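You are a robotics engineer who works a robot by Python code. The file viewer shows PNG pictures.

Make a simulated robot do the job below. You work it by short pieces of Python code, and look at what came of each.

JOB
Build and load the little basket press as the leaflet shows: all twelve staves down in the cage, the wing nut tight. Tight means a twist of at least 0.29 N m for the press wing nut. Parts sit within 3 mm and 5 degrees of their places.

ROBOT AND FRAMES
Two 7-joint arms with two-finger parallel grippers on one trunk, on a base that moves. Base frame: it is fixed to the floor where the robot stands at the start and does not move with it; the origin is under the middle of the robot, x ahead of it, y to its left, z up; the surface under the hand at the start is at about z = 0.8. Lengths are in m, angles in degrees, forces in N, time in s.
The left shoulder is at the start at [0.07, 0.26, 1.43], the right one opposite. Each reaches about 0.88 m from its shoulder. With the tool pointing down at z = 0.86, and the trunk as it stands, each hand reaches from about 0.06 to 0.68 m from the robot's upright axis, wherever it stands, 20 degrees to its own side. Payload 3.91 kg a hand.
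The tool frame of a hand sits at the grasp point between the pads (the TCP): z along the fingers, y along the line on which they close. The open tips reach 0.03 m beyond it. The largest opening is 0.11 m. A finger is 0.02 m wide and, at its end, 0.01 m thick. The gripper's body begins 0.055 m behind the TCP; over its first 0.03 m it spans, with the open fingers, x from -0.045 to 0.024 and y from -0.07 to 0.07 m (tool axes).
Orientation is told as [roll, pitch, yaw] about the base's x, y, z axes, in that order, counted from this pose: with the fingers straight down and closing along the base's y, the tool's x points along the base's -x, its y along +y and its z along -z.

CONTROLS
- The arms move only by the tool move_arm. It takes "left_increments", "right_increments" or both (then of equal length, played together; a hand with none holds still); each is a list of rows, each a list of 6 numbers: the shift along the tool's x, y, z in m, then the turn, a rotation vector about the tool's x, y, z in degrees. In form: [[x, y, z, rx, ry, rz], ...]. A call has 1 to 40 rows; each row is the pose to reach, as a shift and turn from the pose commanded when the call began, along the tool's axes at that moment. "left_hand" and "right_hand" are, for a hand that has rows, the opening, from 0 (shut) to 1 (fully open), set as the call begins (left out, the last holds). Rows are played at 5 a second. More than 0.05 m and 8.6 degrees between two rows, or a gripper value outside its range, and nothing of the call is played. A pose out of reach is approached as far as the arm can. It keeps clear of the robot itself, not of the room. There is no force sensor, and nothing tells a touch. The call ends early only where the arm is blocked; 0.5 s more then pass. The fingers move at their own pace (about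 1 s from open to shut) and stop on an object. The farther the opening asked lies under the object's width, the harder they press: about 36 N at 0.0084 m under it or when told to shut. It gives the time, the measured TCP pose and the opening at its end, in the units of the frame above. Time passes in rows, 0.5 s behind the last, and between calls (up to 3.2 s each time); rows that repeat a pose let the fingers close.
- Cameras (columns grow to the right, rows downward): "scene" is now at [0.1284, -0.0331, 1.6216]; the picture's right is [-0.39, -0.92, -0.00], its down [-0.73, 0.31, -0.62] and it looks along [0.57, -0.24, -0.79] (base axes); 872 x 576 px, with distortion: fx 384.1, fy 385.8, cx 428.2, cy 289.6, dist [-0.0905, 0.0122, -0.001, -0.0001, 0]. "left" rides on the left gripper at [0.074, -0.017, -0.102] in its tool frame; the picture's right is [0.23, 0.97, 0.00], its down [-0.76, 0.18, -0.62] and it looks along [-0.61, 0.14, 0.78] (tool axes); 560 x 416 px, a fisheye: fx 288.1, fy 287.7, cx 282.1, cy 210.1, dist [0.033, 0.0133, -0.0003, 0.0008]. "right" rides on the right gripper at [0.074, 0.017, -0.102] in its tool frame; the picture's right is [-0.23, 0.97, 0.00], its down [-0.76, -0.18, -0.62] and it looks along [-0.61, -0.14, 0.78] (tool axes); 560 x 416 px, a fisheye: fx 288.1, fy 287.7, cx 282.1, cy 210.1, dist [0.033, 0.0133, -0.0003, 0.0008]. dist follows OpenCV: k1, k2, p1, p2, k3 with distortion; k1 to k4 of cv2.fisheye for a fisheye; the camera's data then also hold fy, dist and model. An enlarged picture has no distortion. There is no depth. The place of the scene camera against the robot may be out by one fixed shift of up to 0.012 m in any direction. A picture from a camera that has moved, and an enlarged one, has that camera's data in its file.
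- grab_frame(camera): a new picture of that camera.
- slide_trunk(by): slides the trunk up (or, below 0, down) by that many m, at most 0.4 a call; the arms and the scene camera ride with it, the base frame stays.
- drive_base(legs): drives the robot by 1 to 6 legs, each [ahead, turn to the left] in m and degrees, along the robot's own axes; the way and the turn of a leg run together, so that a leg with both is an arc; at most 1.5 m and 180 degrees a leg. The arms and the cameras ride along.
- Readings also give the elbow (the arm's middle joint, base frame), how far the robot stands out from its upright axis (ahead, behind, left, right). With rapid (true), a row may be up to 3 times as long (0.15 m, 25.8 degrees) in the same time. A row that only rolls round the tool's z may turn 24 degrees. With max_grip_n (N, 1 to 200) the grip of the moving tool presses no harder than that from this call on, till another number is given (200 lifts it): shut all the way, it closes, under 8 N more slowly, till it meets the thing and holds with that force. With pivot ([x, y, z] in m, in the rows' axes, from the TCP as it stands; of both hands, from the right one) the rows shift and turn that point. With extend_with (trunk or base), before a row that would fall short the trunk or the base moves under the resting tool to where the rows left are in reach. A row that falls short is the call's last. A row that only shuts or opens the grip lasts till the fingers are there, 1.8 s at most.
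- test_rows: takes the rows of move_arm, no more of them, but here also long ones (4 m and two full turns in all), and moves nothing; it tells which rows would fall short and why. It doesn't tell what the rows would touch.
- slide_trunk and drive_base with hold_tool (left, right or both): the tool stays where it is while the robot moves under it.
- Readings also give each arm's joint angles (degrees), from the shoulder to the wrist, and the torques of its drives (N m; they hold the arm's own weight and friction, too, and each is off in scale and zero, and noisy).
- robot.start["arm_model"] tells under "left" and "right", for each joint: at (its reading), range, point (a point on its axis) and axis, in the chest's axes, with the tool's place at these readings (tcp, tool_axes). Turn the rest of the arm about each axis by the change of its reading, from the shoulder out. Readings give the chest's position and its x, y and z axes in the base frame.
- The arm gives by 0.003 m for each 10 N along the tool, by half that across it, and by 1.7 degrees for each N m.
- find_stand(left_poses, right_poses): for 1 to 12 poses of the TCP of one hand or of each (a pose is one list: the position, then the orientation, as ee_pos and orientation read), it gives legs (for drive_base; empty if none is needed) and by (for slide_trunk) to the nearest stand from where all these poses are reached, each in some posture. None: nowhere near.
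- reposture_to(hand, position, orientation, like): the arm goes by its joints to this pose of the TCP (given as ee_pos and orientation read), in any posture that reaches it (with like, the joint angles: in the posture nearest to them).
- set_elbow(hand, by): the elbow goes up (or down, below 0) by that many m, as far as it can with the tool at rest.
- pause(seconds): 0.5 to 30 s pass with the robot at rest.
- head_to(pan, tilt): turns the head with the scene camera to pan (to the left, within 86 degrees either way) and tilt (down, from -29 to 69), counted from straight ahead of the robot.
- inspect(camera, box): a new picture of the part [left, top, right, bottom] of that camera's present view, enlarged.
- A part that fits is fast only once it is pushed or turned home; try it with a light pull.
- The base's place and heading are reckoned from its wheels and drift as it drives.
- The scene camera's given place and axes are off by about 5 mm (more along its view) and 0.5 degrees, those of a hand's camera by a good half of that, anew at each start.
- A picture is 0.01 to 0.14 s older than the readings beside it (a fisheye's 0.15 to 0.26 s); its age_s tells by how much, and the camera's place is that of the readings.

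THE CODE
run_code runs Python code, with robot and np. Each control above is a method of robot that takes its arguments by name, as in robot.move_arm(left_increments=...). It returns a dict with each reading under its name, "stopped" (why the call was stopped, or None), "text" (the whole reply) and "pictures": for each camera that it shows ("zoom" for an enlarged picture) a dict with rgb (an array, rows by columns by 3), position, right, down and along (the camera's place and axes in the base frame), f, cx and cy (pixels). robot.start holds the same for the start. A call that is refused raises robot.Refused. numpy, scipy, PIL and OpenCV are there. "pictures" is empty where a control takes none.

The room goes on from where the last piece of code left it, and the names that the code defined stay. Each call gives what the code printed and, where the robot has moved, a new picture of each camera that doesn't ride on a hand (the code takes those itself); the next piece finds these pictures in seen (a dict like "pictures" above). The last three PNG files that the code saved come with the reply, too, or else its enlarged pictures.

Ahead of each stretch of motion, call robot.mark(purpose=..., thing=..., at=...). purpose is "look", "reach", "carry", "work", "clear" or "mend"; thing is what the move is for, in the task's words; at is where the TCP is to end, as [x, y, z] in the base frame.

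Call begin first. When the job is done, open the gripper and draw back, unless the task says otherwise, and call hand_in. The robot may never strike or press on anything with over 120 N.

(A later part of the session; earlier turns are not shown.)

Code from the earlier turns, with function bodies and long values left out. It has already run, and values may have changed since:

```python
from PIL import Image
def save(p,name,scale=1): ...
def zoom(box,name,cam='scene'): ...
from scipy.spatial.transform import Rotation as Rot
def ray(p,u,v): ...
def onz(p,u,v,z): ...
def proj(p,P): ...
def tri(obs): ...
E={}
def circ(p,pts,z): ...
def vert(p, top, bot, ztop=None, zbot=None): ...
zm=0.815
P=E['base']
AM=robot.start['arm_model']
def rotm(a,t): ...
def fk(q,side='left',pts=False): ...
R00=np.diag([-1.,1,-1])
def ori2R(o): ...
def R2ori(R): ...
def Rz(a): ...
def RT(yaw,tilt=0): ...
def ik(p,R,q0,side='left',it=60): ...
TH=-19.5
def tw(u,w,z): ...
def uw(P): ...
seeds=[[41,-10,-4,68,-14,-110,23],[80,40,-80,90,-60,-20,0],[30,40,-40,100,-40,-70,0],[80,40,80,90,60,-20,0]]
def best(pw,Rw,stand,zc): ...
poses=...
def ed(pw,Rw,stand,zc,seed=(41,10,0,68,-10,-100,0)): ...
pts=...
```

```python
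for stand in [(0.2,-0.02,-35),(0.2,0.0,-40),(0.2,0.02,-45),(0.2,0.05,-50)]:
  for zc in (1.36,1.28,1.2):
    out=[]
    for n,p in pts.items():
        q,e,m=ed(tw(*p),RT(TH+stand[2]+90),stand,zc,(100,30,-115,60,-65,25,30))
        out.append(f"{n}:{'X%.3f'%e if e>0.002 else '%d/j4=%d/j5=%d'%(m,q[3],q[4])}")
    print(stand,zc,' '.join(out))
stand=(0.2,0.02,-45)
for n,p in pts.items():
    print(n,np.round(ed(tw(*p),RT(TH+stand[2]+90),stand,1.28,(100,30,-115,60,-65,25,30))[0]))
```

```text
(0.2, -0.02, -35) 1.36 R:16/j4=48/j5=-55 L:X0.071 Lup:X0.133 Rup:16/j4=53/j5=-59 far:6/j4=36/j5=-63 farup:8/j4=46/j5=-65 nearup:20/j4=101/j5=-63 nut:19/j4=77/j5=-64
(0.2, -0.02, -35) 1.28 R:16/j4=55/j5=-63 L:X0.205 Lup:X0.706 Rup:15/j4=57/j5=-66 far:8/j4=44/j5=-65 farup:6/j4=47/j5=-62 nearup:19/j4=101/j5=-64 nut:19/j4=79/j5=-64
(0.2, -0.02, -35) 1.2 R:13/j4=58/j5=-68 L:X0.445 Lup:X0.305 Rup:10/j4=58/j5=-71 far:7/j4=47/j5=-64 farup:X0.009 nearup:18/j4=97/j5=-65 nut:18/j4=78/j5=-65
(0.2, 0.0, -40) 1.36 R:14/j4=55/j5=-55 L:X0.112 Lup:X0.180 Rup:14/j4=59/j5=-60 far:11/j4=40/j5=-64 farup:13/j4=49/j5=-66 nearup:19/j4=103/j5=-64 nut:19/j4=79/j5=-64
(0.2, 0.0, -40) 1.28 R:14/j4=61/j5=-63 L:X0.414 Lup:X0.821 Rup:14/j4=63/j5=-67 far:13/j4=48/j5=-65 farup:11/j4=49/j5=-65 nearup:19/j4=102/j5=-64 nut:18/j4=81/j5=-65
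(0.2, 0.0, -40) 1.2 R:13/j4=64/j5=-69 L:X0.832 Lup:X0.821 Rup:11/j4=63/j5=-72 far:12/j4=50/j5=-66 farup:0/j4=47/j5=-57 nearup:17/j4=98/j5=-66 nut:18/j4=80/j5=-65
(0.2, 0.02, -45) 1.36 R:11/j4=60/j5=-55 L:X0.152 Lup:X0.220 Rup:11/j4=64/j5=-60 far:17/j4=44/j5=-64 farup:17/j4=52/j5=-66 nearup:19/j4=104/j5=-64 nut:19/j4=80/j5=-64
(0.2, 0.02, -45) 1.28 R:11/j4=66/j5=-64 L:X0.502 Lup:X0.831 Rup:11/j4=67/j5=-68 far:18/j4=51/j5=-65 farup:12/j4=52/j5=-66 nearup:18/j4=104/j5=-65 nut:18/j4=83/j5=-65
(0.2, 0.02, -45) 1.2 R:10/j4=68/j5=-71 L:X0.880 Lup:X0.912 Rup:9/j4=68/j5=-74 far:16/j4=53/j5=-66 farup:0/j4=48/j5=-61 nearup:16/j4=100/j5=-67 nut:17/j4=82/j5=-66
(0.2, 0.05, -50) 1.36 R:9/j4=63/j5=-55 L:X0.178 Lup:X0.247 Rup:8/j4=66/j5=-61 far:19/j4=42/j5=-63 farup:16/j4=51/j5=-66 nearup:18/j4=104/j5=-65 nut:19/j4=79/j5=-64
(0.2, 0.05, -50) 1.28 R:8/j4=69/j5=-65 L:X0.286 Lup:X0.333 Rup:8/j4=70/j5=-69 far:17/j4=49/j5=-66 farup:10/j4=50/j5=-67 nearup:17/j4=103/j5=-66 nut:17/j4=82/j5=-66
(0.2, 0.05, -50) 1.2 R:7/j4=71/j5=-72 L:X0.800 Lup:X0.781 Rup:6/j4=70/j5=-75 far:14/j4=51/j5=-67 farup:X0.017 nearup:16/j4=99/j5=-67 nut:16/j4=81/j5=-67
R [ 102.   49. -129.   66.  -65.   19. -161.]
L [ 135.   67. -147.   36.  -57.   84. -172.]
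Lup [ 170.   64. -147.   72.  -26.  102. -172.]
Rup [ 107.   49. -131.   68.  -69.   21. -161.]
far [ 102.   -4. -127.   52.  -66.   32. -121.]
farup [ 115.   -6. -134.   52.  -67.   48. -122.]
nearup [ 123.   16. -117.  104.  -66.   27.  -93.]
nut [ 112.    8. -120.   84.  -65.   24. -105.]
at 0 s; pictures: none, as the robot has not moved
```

```python
for stand in [(0.2,0.02,-40),(0.2,0.02,-45),(0.2,0.05,-45),(0.2,0.05,-50)]:
  for zc in (1.43,1.38,1.33,1.28):
    out=[]
    for n,p in pts.items():
        q,e,m=ed(tw(*p),RT(TH+stand[2]-135),stand,zc,(100,30,-115,60,-65,25,0))
        out.append(f"{n}:{'X%.3f'%e if e>0.002 else '%d/j4=%d/j5=%d'%(m,q[3],q[4])}")
    print(stand,zc,' '.join(out))
stand=(0.2,0.04,-45)
for n,p in pts.items():
    print(n,np.round(ed(tw(*p),RT(TH+stand[2]-135),stand,1.35,(100,30,-115,60,-65,25,0))[0]))
for n,p,ys in [('rack1',(0.615,0.106,0.85),(-80,-50,-20)),('rack2',(0.59,0.40,0.85),(-20,10,40)),('b1',(0.83,0.01,0.86),(-40,-20,0)),('b2',(0.83,0.17,0.86),(-30,0,20)),('rodlo',(0.68,-0.30,0.9),(-90,-60,-30)),('rodhi',(0.68,-0.3,1.11),(-90,-60,-30))]:
    for y in ys:
        q,e,m=ed(tw(*p),RT(TH+y,42),stand,1.43,(20,25,-50,90,0,-50,50)); print(n,y,np.round(q),round(e,3),round(m))
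```

```text
(0.2, 0.02, -40) 1.43 R:22/j4=30/j5=-61 L:16/j4=18/j5=-40 Lup:21/j4=23/j5=-55 Rup:18/j4=41/j5=-65 far:X0.061 farup:6/j4=33/j5=-65 nearup:17/j4=95/j5=-66 nut:16/j4=65/j5=-67
(0.2, 0.02, -40) 1.38 R:18/j4=42/j5=-65 L:22/j4=24/j5=-57 Lup:17/j4=29/j5=-66 Rup:15/j4=49/j5=-68 far:3/j4=27/j5=-56 farup:7/j4=36/j5=-66 nearup:17/j4=98/j5=-66 nut:15/j4=70/j5=-68
(0.2, 0.02, -40) 1.33 R:15/j4=50/j5=-68 L:16/j4=30/j5=-67 Lup:9/j4=32/j5=-74 Rup:12/j4=55/j5=-71 far:6/j4=31/j5=-63 farup:7/j4=39/j5=-65 nearup:17/j4=98/j5=-66 nut:15/j4=73/j5=-68
(0.2, 0.02, -40) 1.28 R:12/j4=55/j5=-71 L:8/j4=32/j5=-75 Lup:1/j4=32/j5=-82 Rup:10/j4=58/j5=-73 far:7/j4=35/j5=-66 farup:3/j4=40/j5=-61 nearup:17/j4=98/j5=-66 nut:15/j4=75/j5=-68
(0.2, 0.02, -45) 1.43 R:23/j4=43/j5=-60 L:21/j4=23/j5=-40 Lup:28/j4=30/j5=-53 Rup:19/j4=52/j5=-64 far:12/j4=26/j5=-64 farup:13/j4=46/j5=-70 nearup:17/j4=102/j5=-66 nut:16/j4=74/j5=-67
(0.2, 0.02, -45) 1.38 R:19/j4=53/j5=-64 L:28/j4=31/j5=-55 Lup:19/j4=34/j5=-64 Rup:15/j4=58/j5=-68 far:14/j4=36/j5=-69 farup:12/j4=49/j5=-71 nearup:17/j4=104/j5=-66 nut:16/j4=78/j5=-67
(0.2, 0.02, -45) 1.33 R:15/j4=59/j5=-68 L:17/j4=34/j5=-66 Lup:8/j4=34/j5=-75 Rup:12/j4=63/j5=-71 far:13/j4=44/j5=-70 farup:12/j4=50/j5=-71 nearup:17/j4=104/j5=-66 nut:16/j4=81/j5=-67
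(0.2, 0.02, -45) 1.28 R:12/j4=63/j5=-71 L:6/j4=34/j5=-77 Lup:X0.007 Rup:9/j4=65/j5=-74 far:13/j4=48/j5=-70 farup:12/j4=49/j5=-71 nearup:17/j4=104/j5=-66 nut:15/j4=83/j5=-68
(0.2, 0.05, -45) 1.43 R:22/j4=37/j5=-61 L:29/j4=31/j5=-46 Lup:28/j4=38/j5=-55 Rup:19/j4=47/j5=-64 far:X0.076 farup:9/j4=31/j5=-63 nearup:17/j4=95/j5=-66 nut:15/j4=64/j5=-68
(0.2, 0.05, -45) 1.38 R:18/j4=48/j5=-65 L:27/j4=39/j5=-56 Lup:18/j4=43/j5=-65 Rup:15/j4=54/j5=-68 far:0/j4=26/j5=-53 farup:9/j4=34/j5=-66 nearup:17/j4=97/j5=-66 nut:15/j4=69/j5=-68
(0.2, 0.05, -45) 1.33 R:15/j4=55/j5=-68 L:16/j4=43/j5=-67 Lup:7/j4=43/j5=-76 Rup:12/j4=59/j5=-71 far:7/j4=30/j5=-62 farup:6/j4=37/j5=-65 nearup:17/j4=97/j5=-66 nut:15/j4=72/j5=-68
(0.2, 0.05, -45) 1.28 R:12/j4=59/j5=-71 L:6/j4=43/j5=-77 Lup:X0.013 Rup:9/j4=62/j5=-74 far:9/j4=33/j5=-65 farup:0/j4=39/j5=-60 nearup:17/j4=97/j5=-66 nut:15/j4=73/j5=-68
(0.2, 0.05, -50) 1.43 R:24/j4=48/j5=-59 L:36/j4=38/j5=-36 Lup:36/j4=44/j5=-47 Rup:20/j4=55/j5=-63 far:14/j4=25/j5=-62 farup:12/j4=44/j5=-71 nearup:16/j4=101/j5=-67 nut:16/j4=73/j5=-67
(0.2, 0.05, -50) 1.38 R:19/j4=56/j5=-64 L:34/j4=44/j5=-49 Lup:21/j4=46/j5=-62 Rup:15/j4=62/j5=-68 far:14/j4=33/j5=-69 farup:12/j4=47/j5=-71 nearup:16/j4=103/j5=-67 nut:16/j4=77/j5=-67
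(0.2, 0.05, -50) 1.33 R:15/j4=62/j5=-68 L:19/j4=46/j5=-64 Lup:7/j4=44/j5=-76 Rup:12/j4=66/j5=-71 far:13/j4=41/j5=-70 farup:12/j4=48/j5=-71 nearup:16/j4=104/j5=-67 nut:15/j4=80/j5=-68
(0.2, 0.05, -50) 1.28 R:11/j4=66/j5=-72 L:5/j4=43/j5=-78 Lup:X0.041 Rup:8/j4=68/j5=-75 far:12/j4=46/j5=-71 farup:12/j4=47/j5=-71 nearup:16/j4=103/j5=-67 nut:15/j4=81/j5=-68
R [  85.   45. -112.   54.  -67.   11.  -33.]
L [  73.   80. -109.   40.  -63.   24.  -78.]
Lup [  85.   82. -110.   41.  -72.   18.  -83.]
Rup [  92.   47. -115.   59.  -70.   13.  -31.]
far [  90.  -12. -132.   30.  -66.   35.    5.]
farup [ 105.  -10. -132.   40.  -70.   43.    8.]
nearup [ 113.   14. -116.  100.  -67.   18.   40.]
nut [ 101.    6. -116.   75.  -68.   17.   25.]
rack1 -80 [-16.  61. -58. 105.  16. -11.  35.] 0.0 39
rack1 -50 [-19.  52. -63. 108.  42. -29.  40.] 0.0 36
rack1 -20 [-23.  35. -53. 108.  63. -41.  31.] 0.0 21
rack2 -20 [-44.  56. -65.  88.  69. -17.  76.] 0.0 15
rack2 10 [-45.  50. -56.  96.  71. -38.  81.] 0.0 13
rack2 40 [-46.  40. -36. 102.  71. -57.  80.] 0.0 13
b1 -40 [  1.  48. -41.  91.   2. -34.  62.] 0.0 53
b1 -20 [  2.  42. -41.  92.  15. -51.  64.] 0.0 52
b1 0 [  5.  34. -43.  88.  35. -64.  59.] 0.0 49
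b2 -30 [-15.  61. -41.  93.  16. -28.  74.] 0.0 51
b2 0 [-13.  52. -37.  96.  23. -54.  81.] 0.0 48
b2 20 [-10.  41. -31.  93.  36. -68.  72.] 0.0 47
rodlo -90 [ 31.  22. -53.  75. -31. -28.  42.] 0.0 45
rodlo -60 [ 25.  17. -55.  81.  -3. -50.  47.] 0.0 40
rodlo -30 [ 28.   8. -66.  73.  34. -66.  47.] 0.0 31
rodhi -90 [ 51.  30. -53. 103. -63. -36.  86.] 0.0 21
rodhi -60 [ 21.  -6.  -7. 109. -49. -88.  42.] 0.0 17
rodhi -30 [  42.   15.  -64.  105.   17. -102.   59.] 0.0 13
at 0 s; pictures: none, as the robot has not moved
```

```python
from PIL import ImageDraw
def overlay(p,lines,name,scale=1,pts=None):
    im=Image.fromarray(np.asarray(p['rgb'],dtype=np.uint8)).convert('RGB')
    if scale!=1: im=im.resize((int(im.width*scale),int(im.height*scale)),Image.LANCZOS)
    d=ImageDraw.Draw(im)
    for L,c in lines:
        q=(proj(p,L)+0.5)*scale-0.5; d.line([tuple(x) for x in q],fill=c,width=1)
    for X,c in (pts or []):
        u,v=(proj(p,X)[0]+0.5)*scale-0.5; d.line([(u-5,v),(u+5,v)],fill=c); d.line([(u,v-5),(u,v+5)],fill=c)
    im.save(name)
def boxl(T,R,lo,hi):
    c=lambda i,j,k:T+R@np.array([(lo,hi)[i][0],(lo,hi)[j][1],(lo,hi)[k][2]])
    return [np.array([c(0,0,0),c(1,0,0),c(1,1,0),c(0,1,0),c(0,0,0),c(0,0,1),c(1,0,1),c(1,1,1),c(0,1,1),c(0,0,1)])]+[np.array([c(i,j,0),c(i,j,1)]) for i,j in((1,0),(1,1),(0,1))]
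G=zoom([455,150,600,262],'a.png')
T=np.array(robot.start['right_ee_pos']);R=ori2R(robot.start['right_orientation'])
L=[(l,'red') for l in boxl(T,R,(-0.045,-0.07,-0.085),(0.024,0.07,-0.055))]
for s in (1,-1): L+=[(l,'cyan') for l in boxl(T,R,(-0.01,s*0.055,0.0),(0.01,s*0.065,0.03))]
cp=T+R@np.array([0.074,0.017,-0.102]);Rc=R@np.array([[-0.23,0.97,0],[-0.76,-0.18,-0.62],[-0.61,-0.14,0.78]]).T
L+=[(l,'yellow') for l in boxl(cp,Rc,(-0.018,-0.018,-0.03),(0.018,0.018,0.0))]
overlay(G,L,'a.png',1.4)
G2=zoom([185,225,315,325],'b.png')
T=np.array(robot.start['left_ee_pos']);R=ori2R(robot.start['left_orientation'])
L=[(l,'red') for l in boxl(T,R,(-0.045,-0.07,-0.085),(0.024,0.07,-0.055))]
for s in (1,-1): L+=[(l,'cyan') for l in boxl(T,R,(-0.01,s*0.055,0.0),(0.01,s*0.065,0.03))]
cp=T+R@np.array([0.074,-0.017,-0.102]);Rc=R@np.array([[0.23,0.97,0],[-0.76,0.18,-0.62],[-0.61,0.14,0.78]]).T
L+=[(l,'yellow') for l in boxl(cp,Rc,(-0.018,-0.018,-0.03),(0.018,0.018,0.0))]
overlay(G2,L,'b.png',1.4)
```

```text
at 0 s; pictures: a.png, b.png
```

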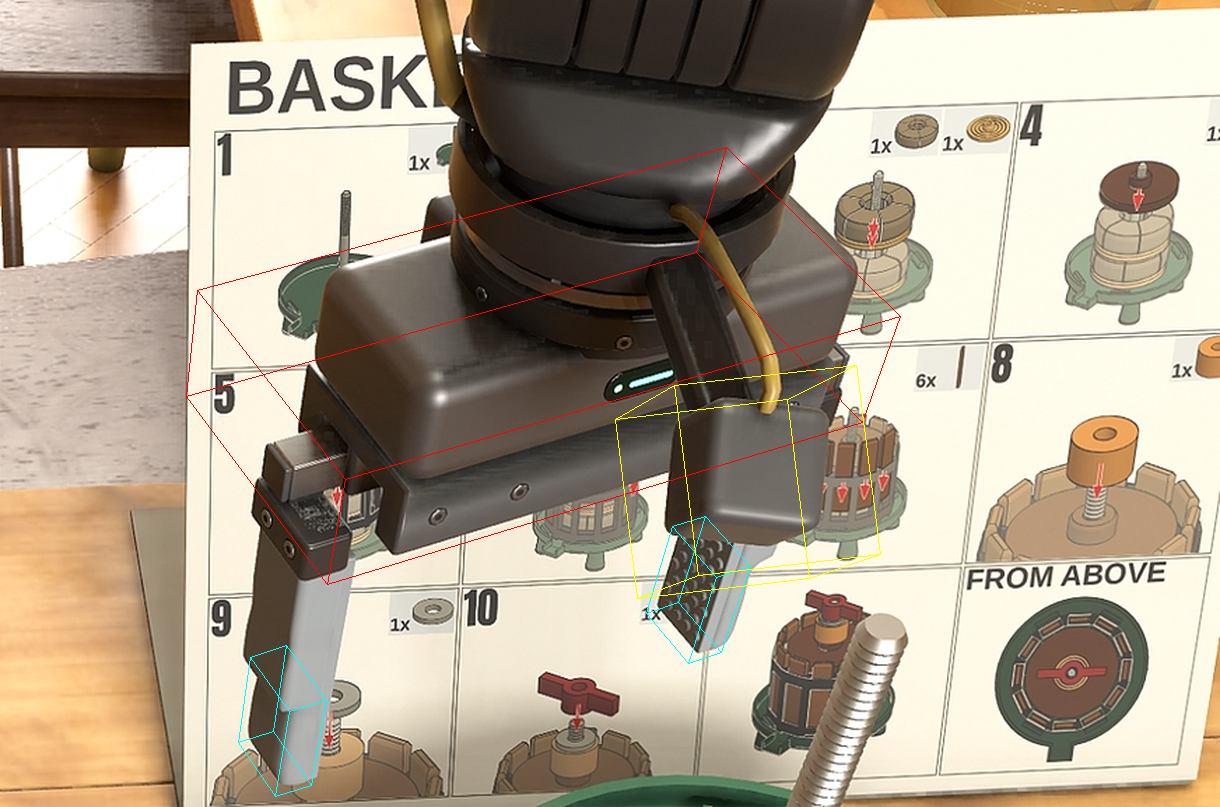

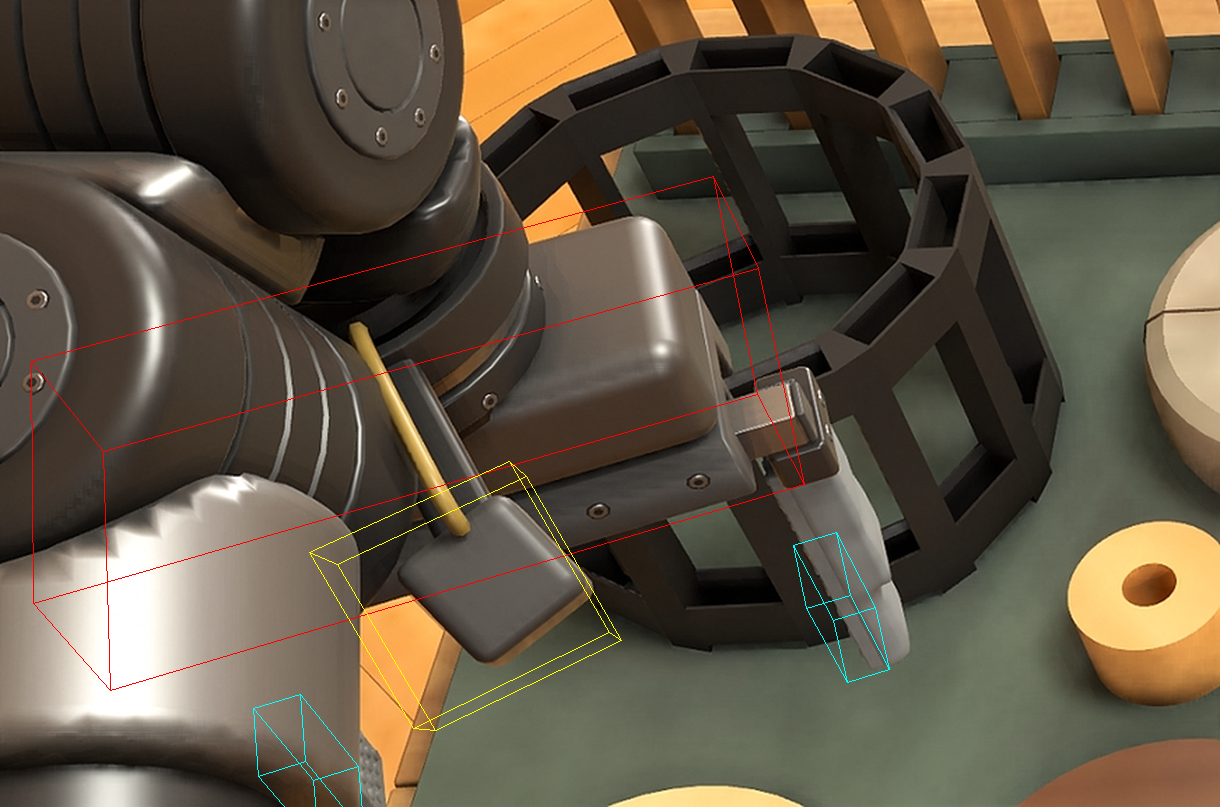

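```python
from scipy.spatial.transform import Slerp
ST={'r':robot.start}
def upd(r):
    if 'left_ee_pos' in r: ST['r']=r
    return r
def cur(side='left'):
    r=ST['r']; return np.array(r[side+'_ee_pos'],float),ori2R(r[side+'_orientation'])
def slerp(Ra,Rb,t): return Rot.from_rotvec(Rot.from_matrix(Rb@Ra.T).as_rotvec()*t).as_matrix()@Ra
def lerp(a,b,t): return (a[0]+(b[0]-a[0])*t,slerp(a[1],b[1],t))
def dist2(a,b): return np.linalg.norm(a[0]-b[0]),np.degrees(Rot.from_matrix(b[1]@a[1].T).magnitude())
def mkpath(start,wps,v=0.04,w=7.5,blend=0.04,endv=0.008,acc=0.014):
    # wps: (pos,R[,v[,blend]]); v = m per row on the leg that leads to the waypoint
    W=[start]+[(np.array(x[0],float),x[1]) for x in wps]
    V=[x[2] if len(x)>2 and x[2] else v for x in wps]; B=[x[3] if len(x)>3 else blend for x in wps]
    Ln=[max(dist2(W[i],W[i+1])[0],dist2(W[i],W[i+1])[1]*v/w,1e-6) for i in range(len(wps))]
    D=[];VV=[]
    for i in range(len(wps)):
        t0=min(B[i-1]/Ln[i],0.5) if i>0 else 0; t1=1-min(B[i]/Ln[i],0.5) if i<len(wps)-1 else 1
        for t in np.linspace(t0,t1,60): D.append(lerp(W[i],W[i+1],t));VV.append(V[i])
        if i<len(wps)-1:
            a=lerp(W[i],W[i+1],t1);c=lerp(W[i+1],W[i+2],min(B[i]/Ln[i+1],0.5))
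            for t in np.linspace(0,1,24)[1:-1]: D.append(lerp(lerp(a,W[i+1],t),lerp(W[i+1],c,t),t));VV.append(V[i]+(V[i+1]-V[i])*t)
    ds=np.array([max(dist2(D[i],D[i+1])[0],dist2(D[i],D[i+1])[1]*v/w) for i in range(len(D)-1)])
    VV=np.array(VV,float);VV[0]=min(VV[0],0.01);VV[-1]=min(VV[-1],endv)
    for i in range(1,len(VV)): VV[i]=min(VV[i],np.sqrt(VV[i-1]**2+2*acc*ds[i-1]))
    for i in range(len(VV)-2,-1,-1): VV[i]=min(VV[i],np.sqrt(VV[i+1]**2+2*acc*ds[i]))
    tt=np.r_[0,np.cumsum(ds/((VV[1:]+VV[:-1])/2)+1e-9)];n=max(1,int(np.ceil(tt[-1])))
    out=[]
    for t in np.linspace(0,tt[-1],n+1)[1:]:
        i=min(np.searchsorted(tt,t,side='right')-1,len(D)-2);out.append(lerp(D[i],D[i+1],min(1,(t-tt[i])/(tt[i+1]-tt[i]))))
    return out
def torows(start,path):
    return [[float(x) for x in np.r_[start[1].T@(p-start[0]),np.degrees(Rot.from_matrix(start[1].T@R).as_rotvec())]] for p,R in path]
def show(r,side='left'):
    print('t',r.get('time_s'),'stopped',r.get('stopped'),'pos',r[side+'_ee_pos'],'ori',r[side+'_orientation'],'w',r[side+'_width'],'q',r[side+'_joint angles'],'tq',r[side+'_joint torques'],'elb',r[side+'_elbow'],'chest z',r['chest position'][2])
def test(wps,side='left',start=None,**k):
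    s=cur(side);path=mkpath(s,wps,**k)
    if len(path)>40: path=[path[int(i)] for i in np.linspace(0,len(path)-1,40)]
    r=robot.test_rows(**{side+'_increments':torows(s,path)});print(len(path),r['text']);return r
LOG=[]
def go(wps,hand=None,side='left',pre=0,post=0,grip=None,quiet=False,extra=None,**k):
    s=cur(side);path=[s]*pre+(mkpath(s,wps,**k) if wps else []);path+=[path[-1] if path else s]*post
    base=s
    while path:
        seg,path=path[:40],path[40:]
        a={side+'_increments':torows(base,seg)}
        if hand is not None: a[side+'_hand']=float(hand)
        if grip is not None: a['max_grip_n']=grip
        if extra: a.update(extra)
        r=upd(robot.move_arm(**a));base=seg[-1];LOG.append(r['text'])
        if r['stopped']: print(r['text']);break
    if not quiet:
        show(r,side)
        if wps: c=cur(side);print('   err mm',np.round((c[0]-base[0])*1000,1),'deg',np.round(np.degrees(Rot.from_matrix(c[1]@base[1].T).as_rotvec()),2))
    return r
stand=(0.2,0.03,-48)
rel=Rz(48)@(np.array([0.615-0.075,0.106+0.07,0.97])-np.array([0.2,0.03,0]));print(rel)
test([(rel+[0.05,0,0.03],RT(0,42))])
```

```text
[0.119  0.3504 0.97  ]
15 left hand would fall short: row 2, 3, 4, 5, 6, 7, 8, 9, 10, 11, 12, 13, 14, 15 (row 2: the arm would meet the robot's body; short by 0.009 m and 1.0 degrees; another posture of the arm reaches the last pose; with extend_with the robot looks for a place from which the rows are in reach)
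at 0 s; pictures: scene
```

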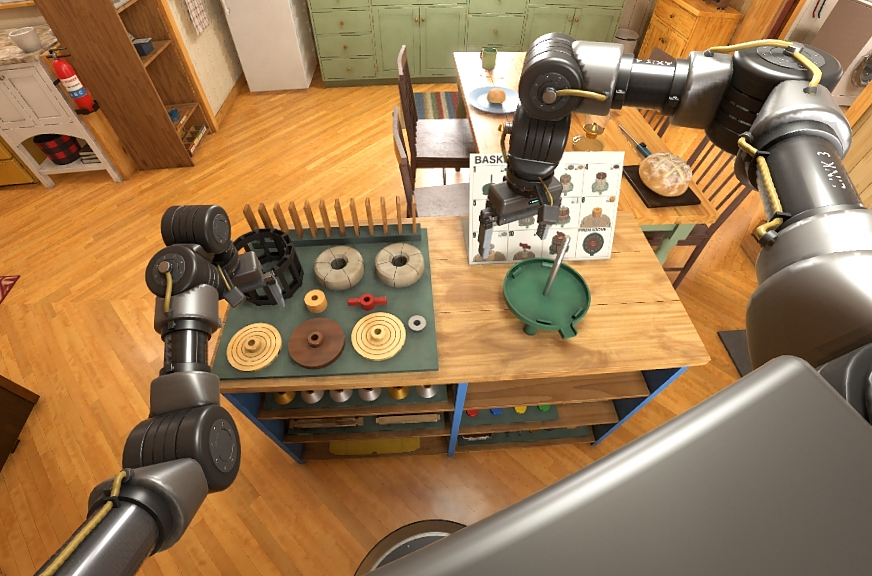

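```python
p0,_=cur()
test([(p0+[-0.02,0.02,-0.01],RT(0,15)),(np.array([0.45,0.26,1.02]),RT(0,42)),(np.array([0.17,0.35,1.0]),RT(0,42))])
test([(np.array([0.52,0.2,1.02]),RT(0,42)),(np.array([0.17,0.35,1.0]),RT(0,42))])
test([(np.array([0.52,0.2,1.02]),RT(0,42)),(np.array([0.3,0.35,1.0]),RT(0,42))])
```

```text
16 every row is in reach
17 every row is in reach
14 every row is in reach
at 0 s; pictures: scene
```

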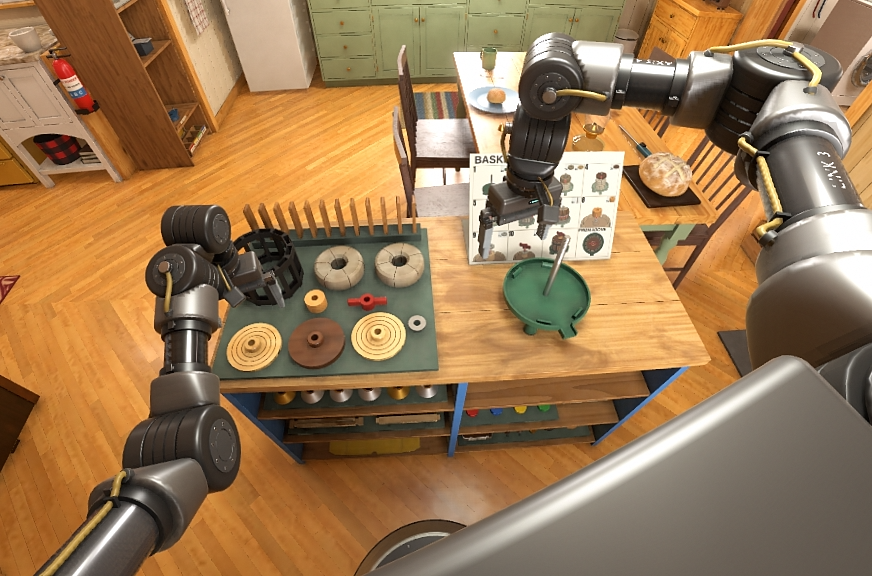

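```python
robot.mark(purpose='reach',thing='first rack plate',at=[0.15,0.35,0.99])
r=go([(np.array([0.52,0.2,1.02]),RT(0,42)),(np.array([0.15,0.35,0.99]),RT(0,42))],hand=0.58,blend=0.08)
print(r['text'])
E['cage2']=zoom([215,205,360,315],'a.png')
E['stvL']=zoom([225,185,370,281],'b.png')
E['base2']=zoom([480,240,625,345],'c.png')
```

```text
t 5.7 stopped None pos [0.2892, 0.2915, 1.0015] ori [0.5, -41.8, -0.3] w 0.0634 q [31.0, 50.6, -87.9, 141.6, -83.9, -99.3, 172.3] tq [6.85, 8.15, 1.68, 4.22, 0.13, -0.98, 0.27] elb [0.2058, 0.532, 1.2042] chest z 1.4304
   err mm [139.2 -58.5  11.5] deg [0.37 0.2  0.03]
time_s: 5.7
left_ee_pos: [0.2892, 0.2915, 1.0015]
left_orientation: [0.5, -41.8, -0.3]
left_width: 0.0634
left_joint angles: [31.0, 50.6, -87.9, 141.6, -83.9, -99.3, 172.3]
left_joint torques: [6.85, 8.15, 1.68, 4.22, 0.13, -0.98, 0.27]
left_elbow: [0.2058, 0.532, 1.2042]
left hand out of reach, approached as far as the arm can: row 13 (row 13: joint 4, 5, 7 at its end (1 is at the shoulder); short by 0.031 m and 0.0 degrees)
right_ee_pos: [0.5163, -0.358, 1.1595]
right_orientation: [0.0, 0.1, 0.0]
right_width: 0.11
right_joint angles: [95.5, 47.7, -100.0, 100.5, -83.6, 2.6, 142.6]
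right_joint torques: [19.12, -2.03, 6.17, 2.41, -0.03, -0.14, -0.45]
right_elbow: [0.348, -0.5189, 1.4514]
left joints allow a turn about the tool's z of: [340.0, 0.0]
trunk travel left (down, up): [-0.94, 0.0]
robot x, y, heading: [-0.0024, 0.0013, -0.1]
stands out: [0.57, 0.284, 0.6, 0.594]
chest position: [0.0002, 0.0004, 1.4304]
chest axes: [[1.0, 0.0001, -0.0006], [-0.0001, 1.0, 0.0001], [0.0006, -0.0001, 1.0]]
head pan, tilt: [-22.8, 51.9]
at 6 s; pictures: scene, a.png, b.png, c.png
```

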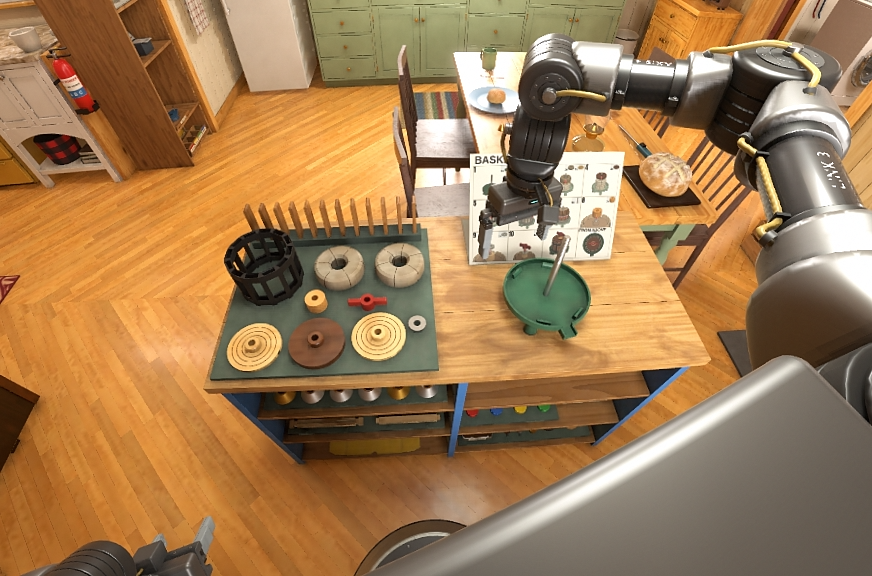

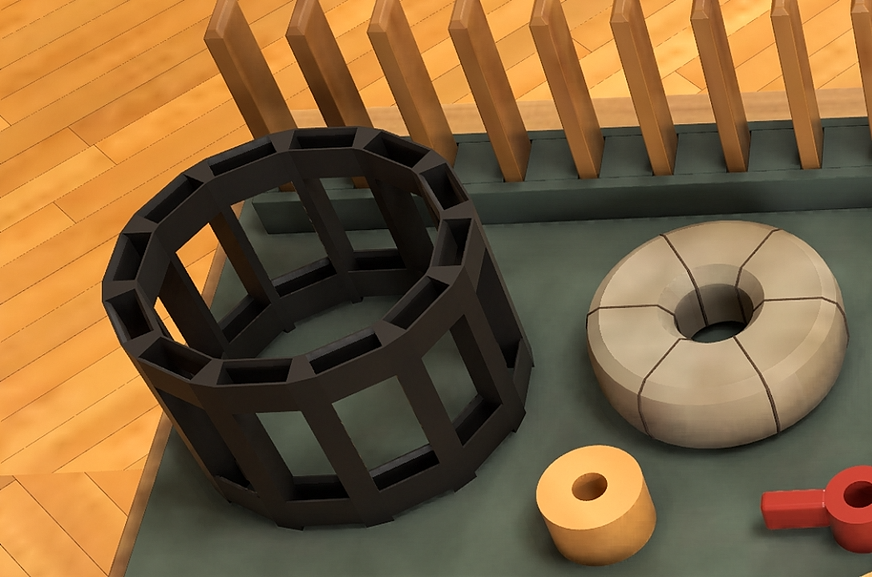

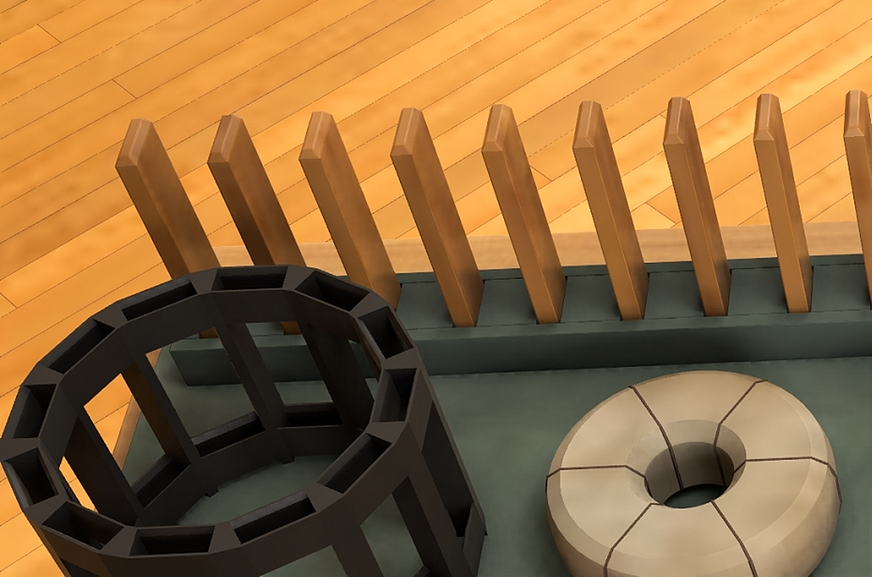

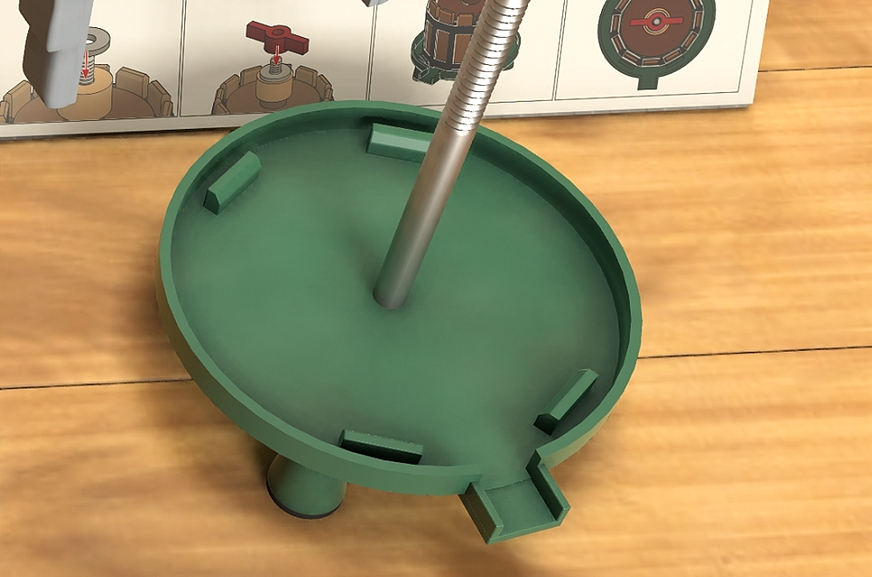

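```python
def chestT():
    r=ST['r'];return np.array(r['chest position']),np.array(r['chest axes']).T
def ikw(p,R,seed,side='left'):
    c,Rc=chestT();return ik(Rc.T@(np.array(p)-c),Rc.T@R,seed,side)
def fkw(q,side='left'):
    c,Rc=chestT();T,R,PP,_=fk(q,side,True);return c+Rc@T,Rc@R,c+PP@Rc.T
q0=np.array(ST['r']['left_joint angles']);print(fkw(q0)[0])
for seed in ([-30,45,-50,105,40,-35,40],[-30,20,-10,110,10,-40,10]):
    q,e,m=ikw([0.15,0.35,0.99],RT(0,42),seed);print(np.round(q),e,m,fkw(q)[2][3])
    for t in np.linspace(0,1,6): a=fkw(q0+(q-q0)*t);print('  ',a[0],a[1][:,2],a[2][3])
```

```text
[0.2879 0.2917 1.0018]
[-44.  58. -61. 138.  68. -25.  15.] 2.402212329705511e-16 6.037665759536651 [-0.0731  0.5691  1.261 ]
   [0.2879 0.2917 1.0018] [ 0.6671  0.0041 -0.7449] [0.2068 0.5335 1.2045]
   [0.1793 0.2523 0.9535] [ 0.3025 -0.037  -0.9524] [0.1443 0.5408 1.185 ]
   [0.1185 0.1959 0.9493] [ 0.0907 -0.2656 -0.9598] [0.0809 0.548  1.1823]
   [0.1202 0.1752 0.9601] [ 0.1759 -0.4431 -0.8791] [0.0211 0.5552 1.1956]
   [0.1481 0.2281 0.9679] [ 0.4455 -0.3626 -0.8186] [-0.0313  0.5622  1.2228]
   [0.15 0.35 0.99] [ 0.6691  0.     -0.7431] [-0.0731  0.5691  1.261 ]
[-65.  43. -22. 137.  38. -27.  17.] 1.947967746285735e-16 0.8816659511676335 [-0.1747  0.5125  1.2855]
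   [0.2879 0.2917 1.0018] [ 0.6671  0.0041 -0.7449] [0.2068 0.5335 1.2045]
   [0.1901 0.2354 0.9554] [ 0.3337 -0.0685 -0.9402] [0.1328 0.5275 1.1676]
   [0.1342 0.172  0.9523] [ 0.1345 -0.3005 -0.9442] [0.0487 0.5225 1.1561]
   [0.1356 0.1525 0.9634] [ 0.2128 -0.4683 -0.8575] [-0.0368  0.5183  1.1726]
   [0.158  0.2141 0.9688] [ 0.4661 -0.3736 -0.802 ] [-0.1143  0.515   1.2169]
   [0.15 0.35 0.99] [ 0.6691  0.     -0.7431] [-0.1747  0.5125  1.2855]
at 6 s; pictures: none, as the robot has not moved
```

```python
q,e,m=ikw([0.18,0.375,0.94],RT(-17,42),[-30,45,-50,105,40,-35,40]);print(np.round(q),e,m)
robot.mark(purpose='reach',thing='first rack plate',at=[0.18,0.375,0.94])
r=upd(robot.reposture_to(hand='left',position=[0.18,0.375,0.94],orientation=list(R2ori(RT(-17,42))),like=[float(x) for x in q]));show(r)
def go(wps,hand=None,side='left',pre=0,post=0,grip=None,quiet=False,extra=None,check=True,**k):
    s=cur(side);path=[s]*pre+(mkpath(s,wps,**k) if wps else []);path+=[path[-1] if path else s]*post
    base=s
    while path:
        seg,path=path[:40],path[40:]
        a={side+'_increments':torows(base,seg)}
        if check and wps:
            t=robot.test_rows(**a)['text']
            if 'every row is in reach' not in t: raise RuntimeError('not moved: '+t)
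        if hand is not None: a[side+'_hand']=float(hand)
        if grip is not None: a['max_grip_n']=grip
        if extra: a.update(extra)
        r=upd(robot.move_arm(**a));base=seg[-1];LOG.append(r['text'])
        if r['stopped'] or 'out of reach' in r['text']: print(r['text']);raise RuntimeError('stopped')
    if not quiet:
        show(r,side)
        if wps: c=cur(side);print('   err mm',np.round((c[0]-base[0])*1000,1),'deg',np.round(np.degrees(Rot.from_matrix(c[1]@base[1].T).as_rotvec()),2))
    return r
```

```text
[-28.  70. -70. 124.  49. -19.  34.] 3.1739152118583e-16 20.32039201637309
t 9.1 stopped None pos [0.1804, 0.3754, 0.9416] ori [0.0, -42.0, -17.2] w 0.0634 q [-27.4, 70.9, -70.5, 123.8, 49.7, -19.2, 34.1] tq [-2.64, 14.24, -0.25, 4.53, 0.76, 0.12, 0.37] elb [0.0091, 0.6056, 1.2921] chest z 1.431
at 9 s; pictures: scene
```

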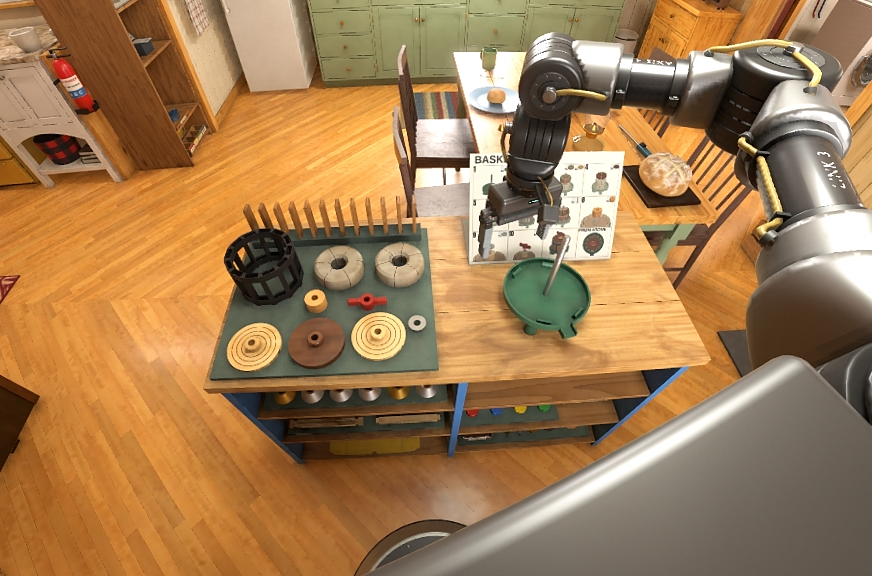

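```python
robot.mark(purpose='reach',thing='first rack plate (stand at the table)',at=[0.61,-0.06,0.94])
r=upd(robot.drive_base(legs=[[0.205,-22.4],[0,-45]]));print(r['text'])
robot.mark(purpose='look',thing='leaflet, mat and press base',at=list(r['left_ee_pos']))
r=upd(robot.head_to(pan=40,tilt=54));print(r['text'])
```

```text
time_s: 13.4
left_ee_pos: [0.6064, -0.0569, 0.9396]
left_orientation: [-0.2, -42.0, -84.3]
left_width: 0.0634
left_joint angles: [-27.4, 70.8, -70.5, 123.8, 49.7, -19.2, 34.2]
left_joint torques: [-2.84, 13.51, -0.73, 4.11, 0.66, 0.24, 0.36]
left_elbow: [0.756, 0.191, 1.2923]
right_ee_pos: [0.0608, -0.6494, 1.1613]
right_orientation: [0.0, 0.0, -67.2]
right_width: 0.11
right_joint angles: [95.6, 47.7, -99.8, 100.4, -83.8, 2.7, 142.6]
right_joint torques: [19.1, -1.87, 6.49, 1.8, 0.05, -0.15, -0.43]
right_elbow: [-0.1522, -0.5596, 1.4514]
trunk travel left (down, up): [-0.94, 0.0]
robot x, y, heading: [0.1912, -0.0305, -67.1]
stands out: [0.569, 0.284, 0.683, 0.593]
chest position: [0.1911, -0.0364, 1.4297]
chest axes: [[0.3883, -0.9215, -0.0002], [0.9215, 0.3883, -0.0003], [0.0004, 0.0, 1.0]]
head pan, tilt: [-22.8, 51.9]
time_s: 15.2
left_ee_pos: [0.6062, -0.057, 0.9397]
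left_orientation: [-0.2, -42.0, -84.3]
left_width: 0.0634
left_joint angles: [-27.4, 70.8, -70.5, 123.8, 49.7, -19.2, 34.2]
left_joint torques: [-3.06, 13.88, -0.75, 4.04, 0.75, 0.17, 0.3]
left_elbow: [0.756, 0.191, 1.2923]
right_ee_pos: [0.0604, -0.6494, 1.1612]
right_orientation: [0.0, 0.0, -67.2]
right_width: 0.11
right_joint angles: [95.6, 47.7, -99.8, 100.4, -83.8, 2.7, 142.6]
right_joint torques: [19.3, -1.89, 6.53, 1.82, 0.02, -0.18, -0.46]
right_elbow: [-0.1522, -0.5596, 1.4514]
trunk travel left (down, up): [-0.94, 0.0]
robot x, y, heading: [0.1912, -0.0305, -67.1]
stands out: [0.569, 0.284, 0.682, 0.594]
chest position: [0.1907, -0.0365, 1.4297]
chest axes: [[0.3883, -0.9215, -0.0001], [0.9215, 0.3883, 0.0], [0.0001, -0.0001, 1.0]]
head pan, tilt: [40.0, 54.0]
at 15 s; pictures: scene
```

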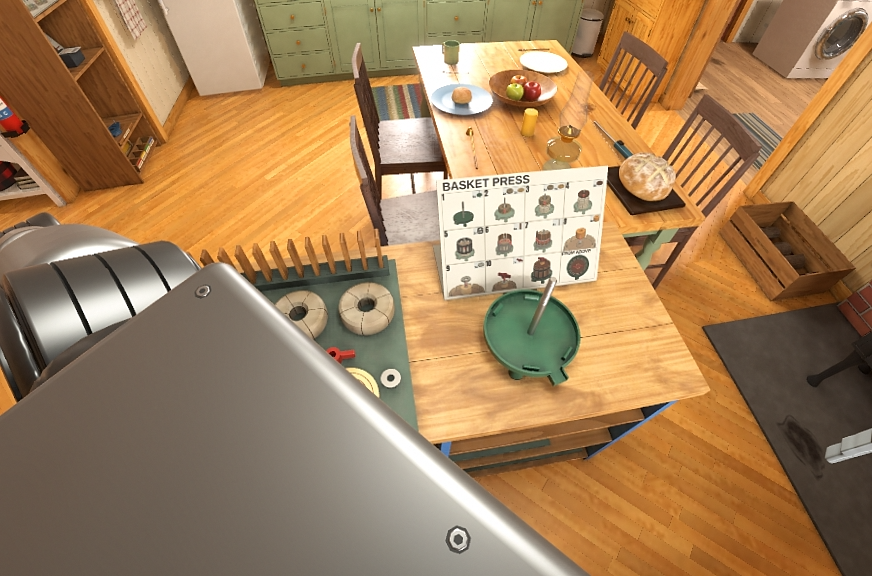

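```python
LF={}
LF[0]=zoom([436,166,546,239],'a.png');LF[1]=zoom([436,215,566,301],'b.png');LF[2]=zoom([515,210,615,290],'c.png')
print({k:v for k,v in seen['scene'].items() if k!='rgb'}); S1=seen['scene']
```

```text
{'position': array([ 0.2838, -0.1207,  1.6184]), 'right': array([-0.456 , -0.89  , -0.0001]), 'down': array([-0.7197,  0.3688, -0.5882]), 'along': array([ 0.5235, -0.2682, -0.8087]), 'f': 384.1, 'cx': 428.2, 'cy': 289.6, 'fy': 385.8, 'dist': array([-0.0905,  0.0122, -0.001 , -0.0001,  0.    ]), 'model': 'radial', 'age_s': 0.032}
at 15 s; pictures: a.png, b.png, c.png
```

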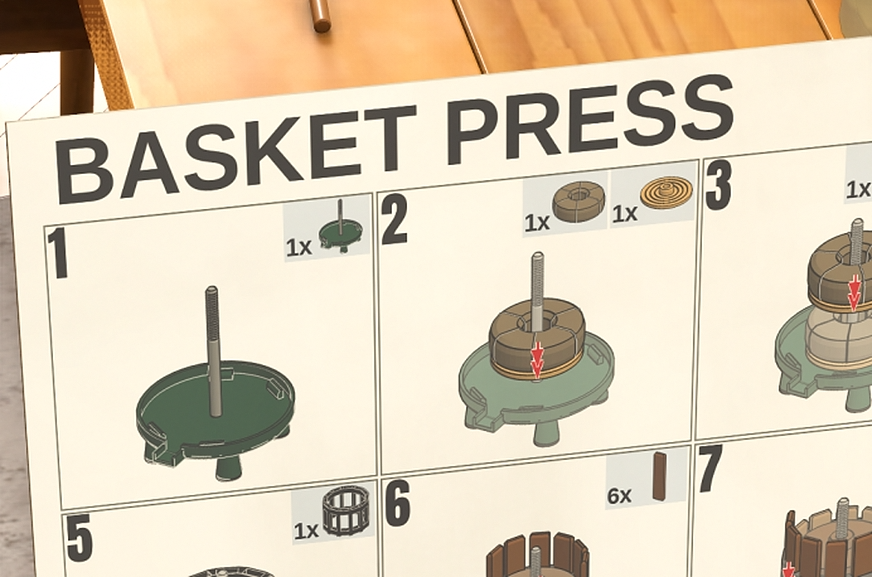

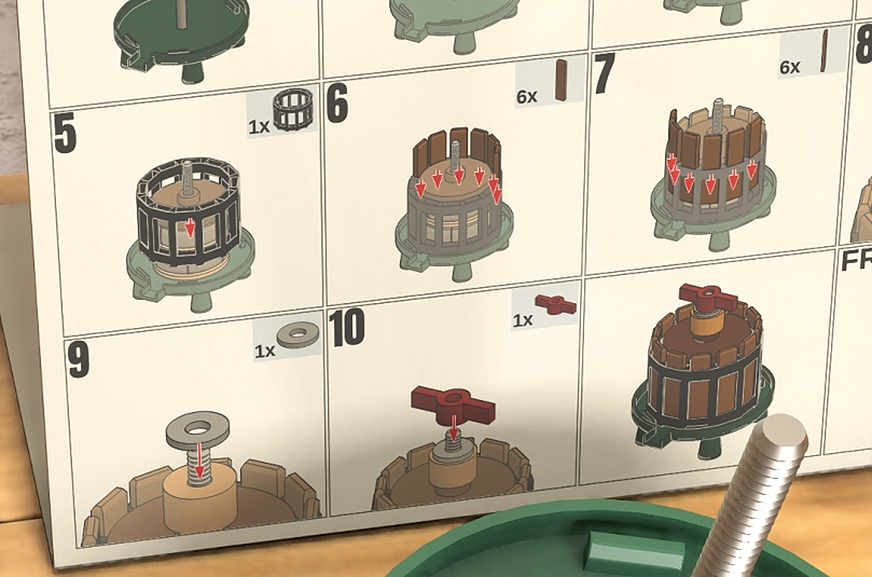

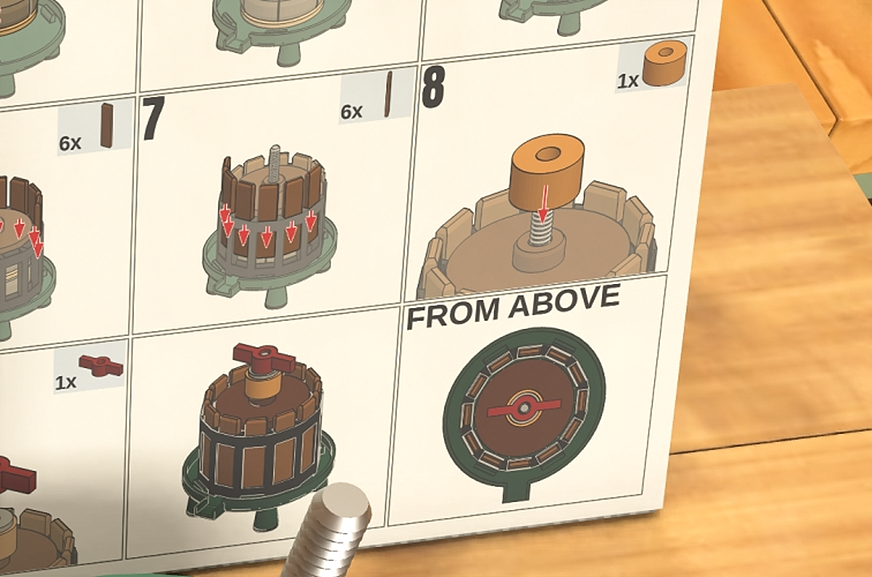

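```python
def snap(cam='left',box=None,name=None,scale=1):
    if box is None: p=robot.grab_frame(camera=cam)['pictures'][cam]
    else: p=robot.inspect(camera=cam,box=[int(round(b)) for b in box])['pictures']['zoom']
    p=dict(p);p['cam']=cam;p['T'],p['R']=cur('right' if cam=='right' else 'left');p['w']=ST['r']['left_width'];p['chest']=chestT()
    if name: save(p,name,scale)
    return p
H1=snap('left',name='a.png',scale=1.6)
V={}
V['base']=snap('scene',[460,272,605,392],'b.png')
V['mat']=snap('scene',[270,275,415,400],'c.png')
```

```text
at 15 s; pictures: a.png, b.png, c.png
```

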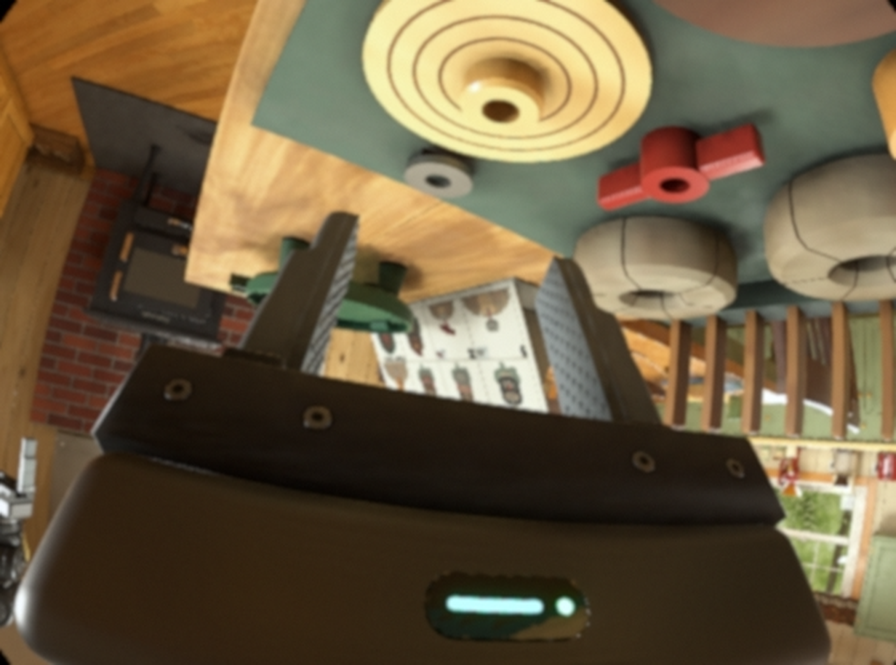

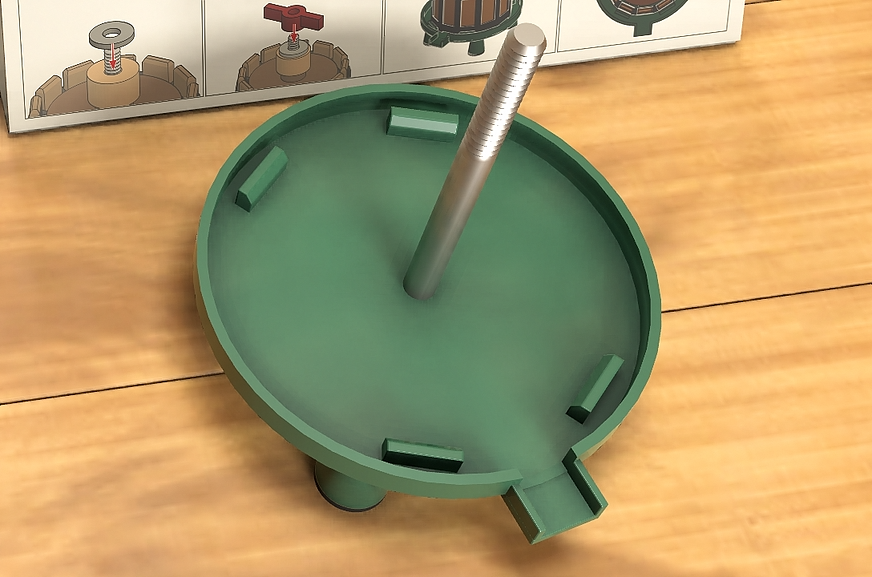

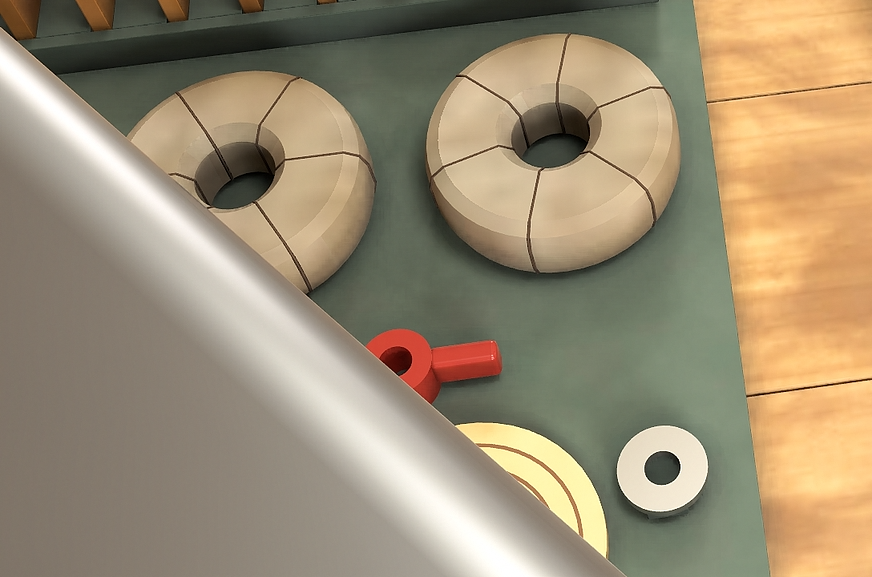

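```python
H1a=snap('left',[220,0,420,130],'a.png');H1b=snap('left',[170,110,400,270],'b.png');H1c=snap('left',[360,60,530,200],'c.png')
for p in (H1,H1a,H1b): print({k:v for k,v in p.items() if k in('position','right','down','along','f','cx','cy')},p['rgb'].shape)
T,R=cur();print(R.T@(H1['position']-T),R.T@H1['right'],R.T@H1['down'],R.T@H1['along'])
print('washer',tri([(V['mat'],662,467),(H1,437/1.6,180/1.6)]))
print('nut',tri([(V['mat'],395,360),(H1,675/1.6,185/1.6)]))
print('rod',vert(V['base'],(528,35),(418,287),zbot=0.8725))
print('hub',onz(H1,499/1.6,110/1.6,0.840))
```

```text
{'position': array([0.5763, 0.063 , 0.9675]), 'right': array([ 0.952 ,  0.2655, -0.1527]), 'down': array([ 0.1923, -0.1304,  0.9727]), 'along': array([ 0.2383, -0.9553, -0.1752]), 'f': 288.1, 'cx': 282.1, 'cy': 210.1} (416, 560, 3)
{'position': array([0.5763, 0.063 , 0.9675]), 'right': array([ 0.952 ,  0.2655, -0.1527]), 'down': array([ 0.1923, -0.1304,  0.9727]), 'along': array([ 0.2383, -0.9553, -0.1752]), 'f': 635.3, 'cx': 165.6, 'cy': 671.5} (560, 560, 3)
{'position': array([0.5763, 0.063 , 0.9675]), 'right': array([ 0.952 ,  0.2655, -0.1527]), 'down': array([ 0.1923, -0.1304,  0.9727]), 'along': array([ 0.2383, -0.9553, -0.1752]), 'f': 642.5, 'cx': 271.9, 'cy': 330.9} (560, 560, 3)
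[ 0.0723 -0.0182 -0.1025] [ 0.2282  0.9737 -0.0034] [-0.7615  0.1762 -0.6239] [-0.6068  0.145   0.7816]
washer (array([ 0.6198, -0.2013,  0.8216]), [0.0036, 0.0036])
nut (array([ 0.7294, -0.1059,  0.8321]), [0.0019, 0.0019])
rod (array([ 0.5569, -0.5173,  0.8725]), array([ 0.5568, -0.5173,  1.0675]))
hub [ 0.6199 -0.0909  0.84  ]
at 15 s; pictures: a.png, b.png, c.png
```

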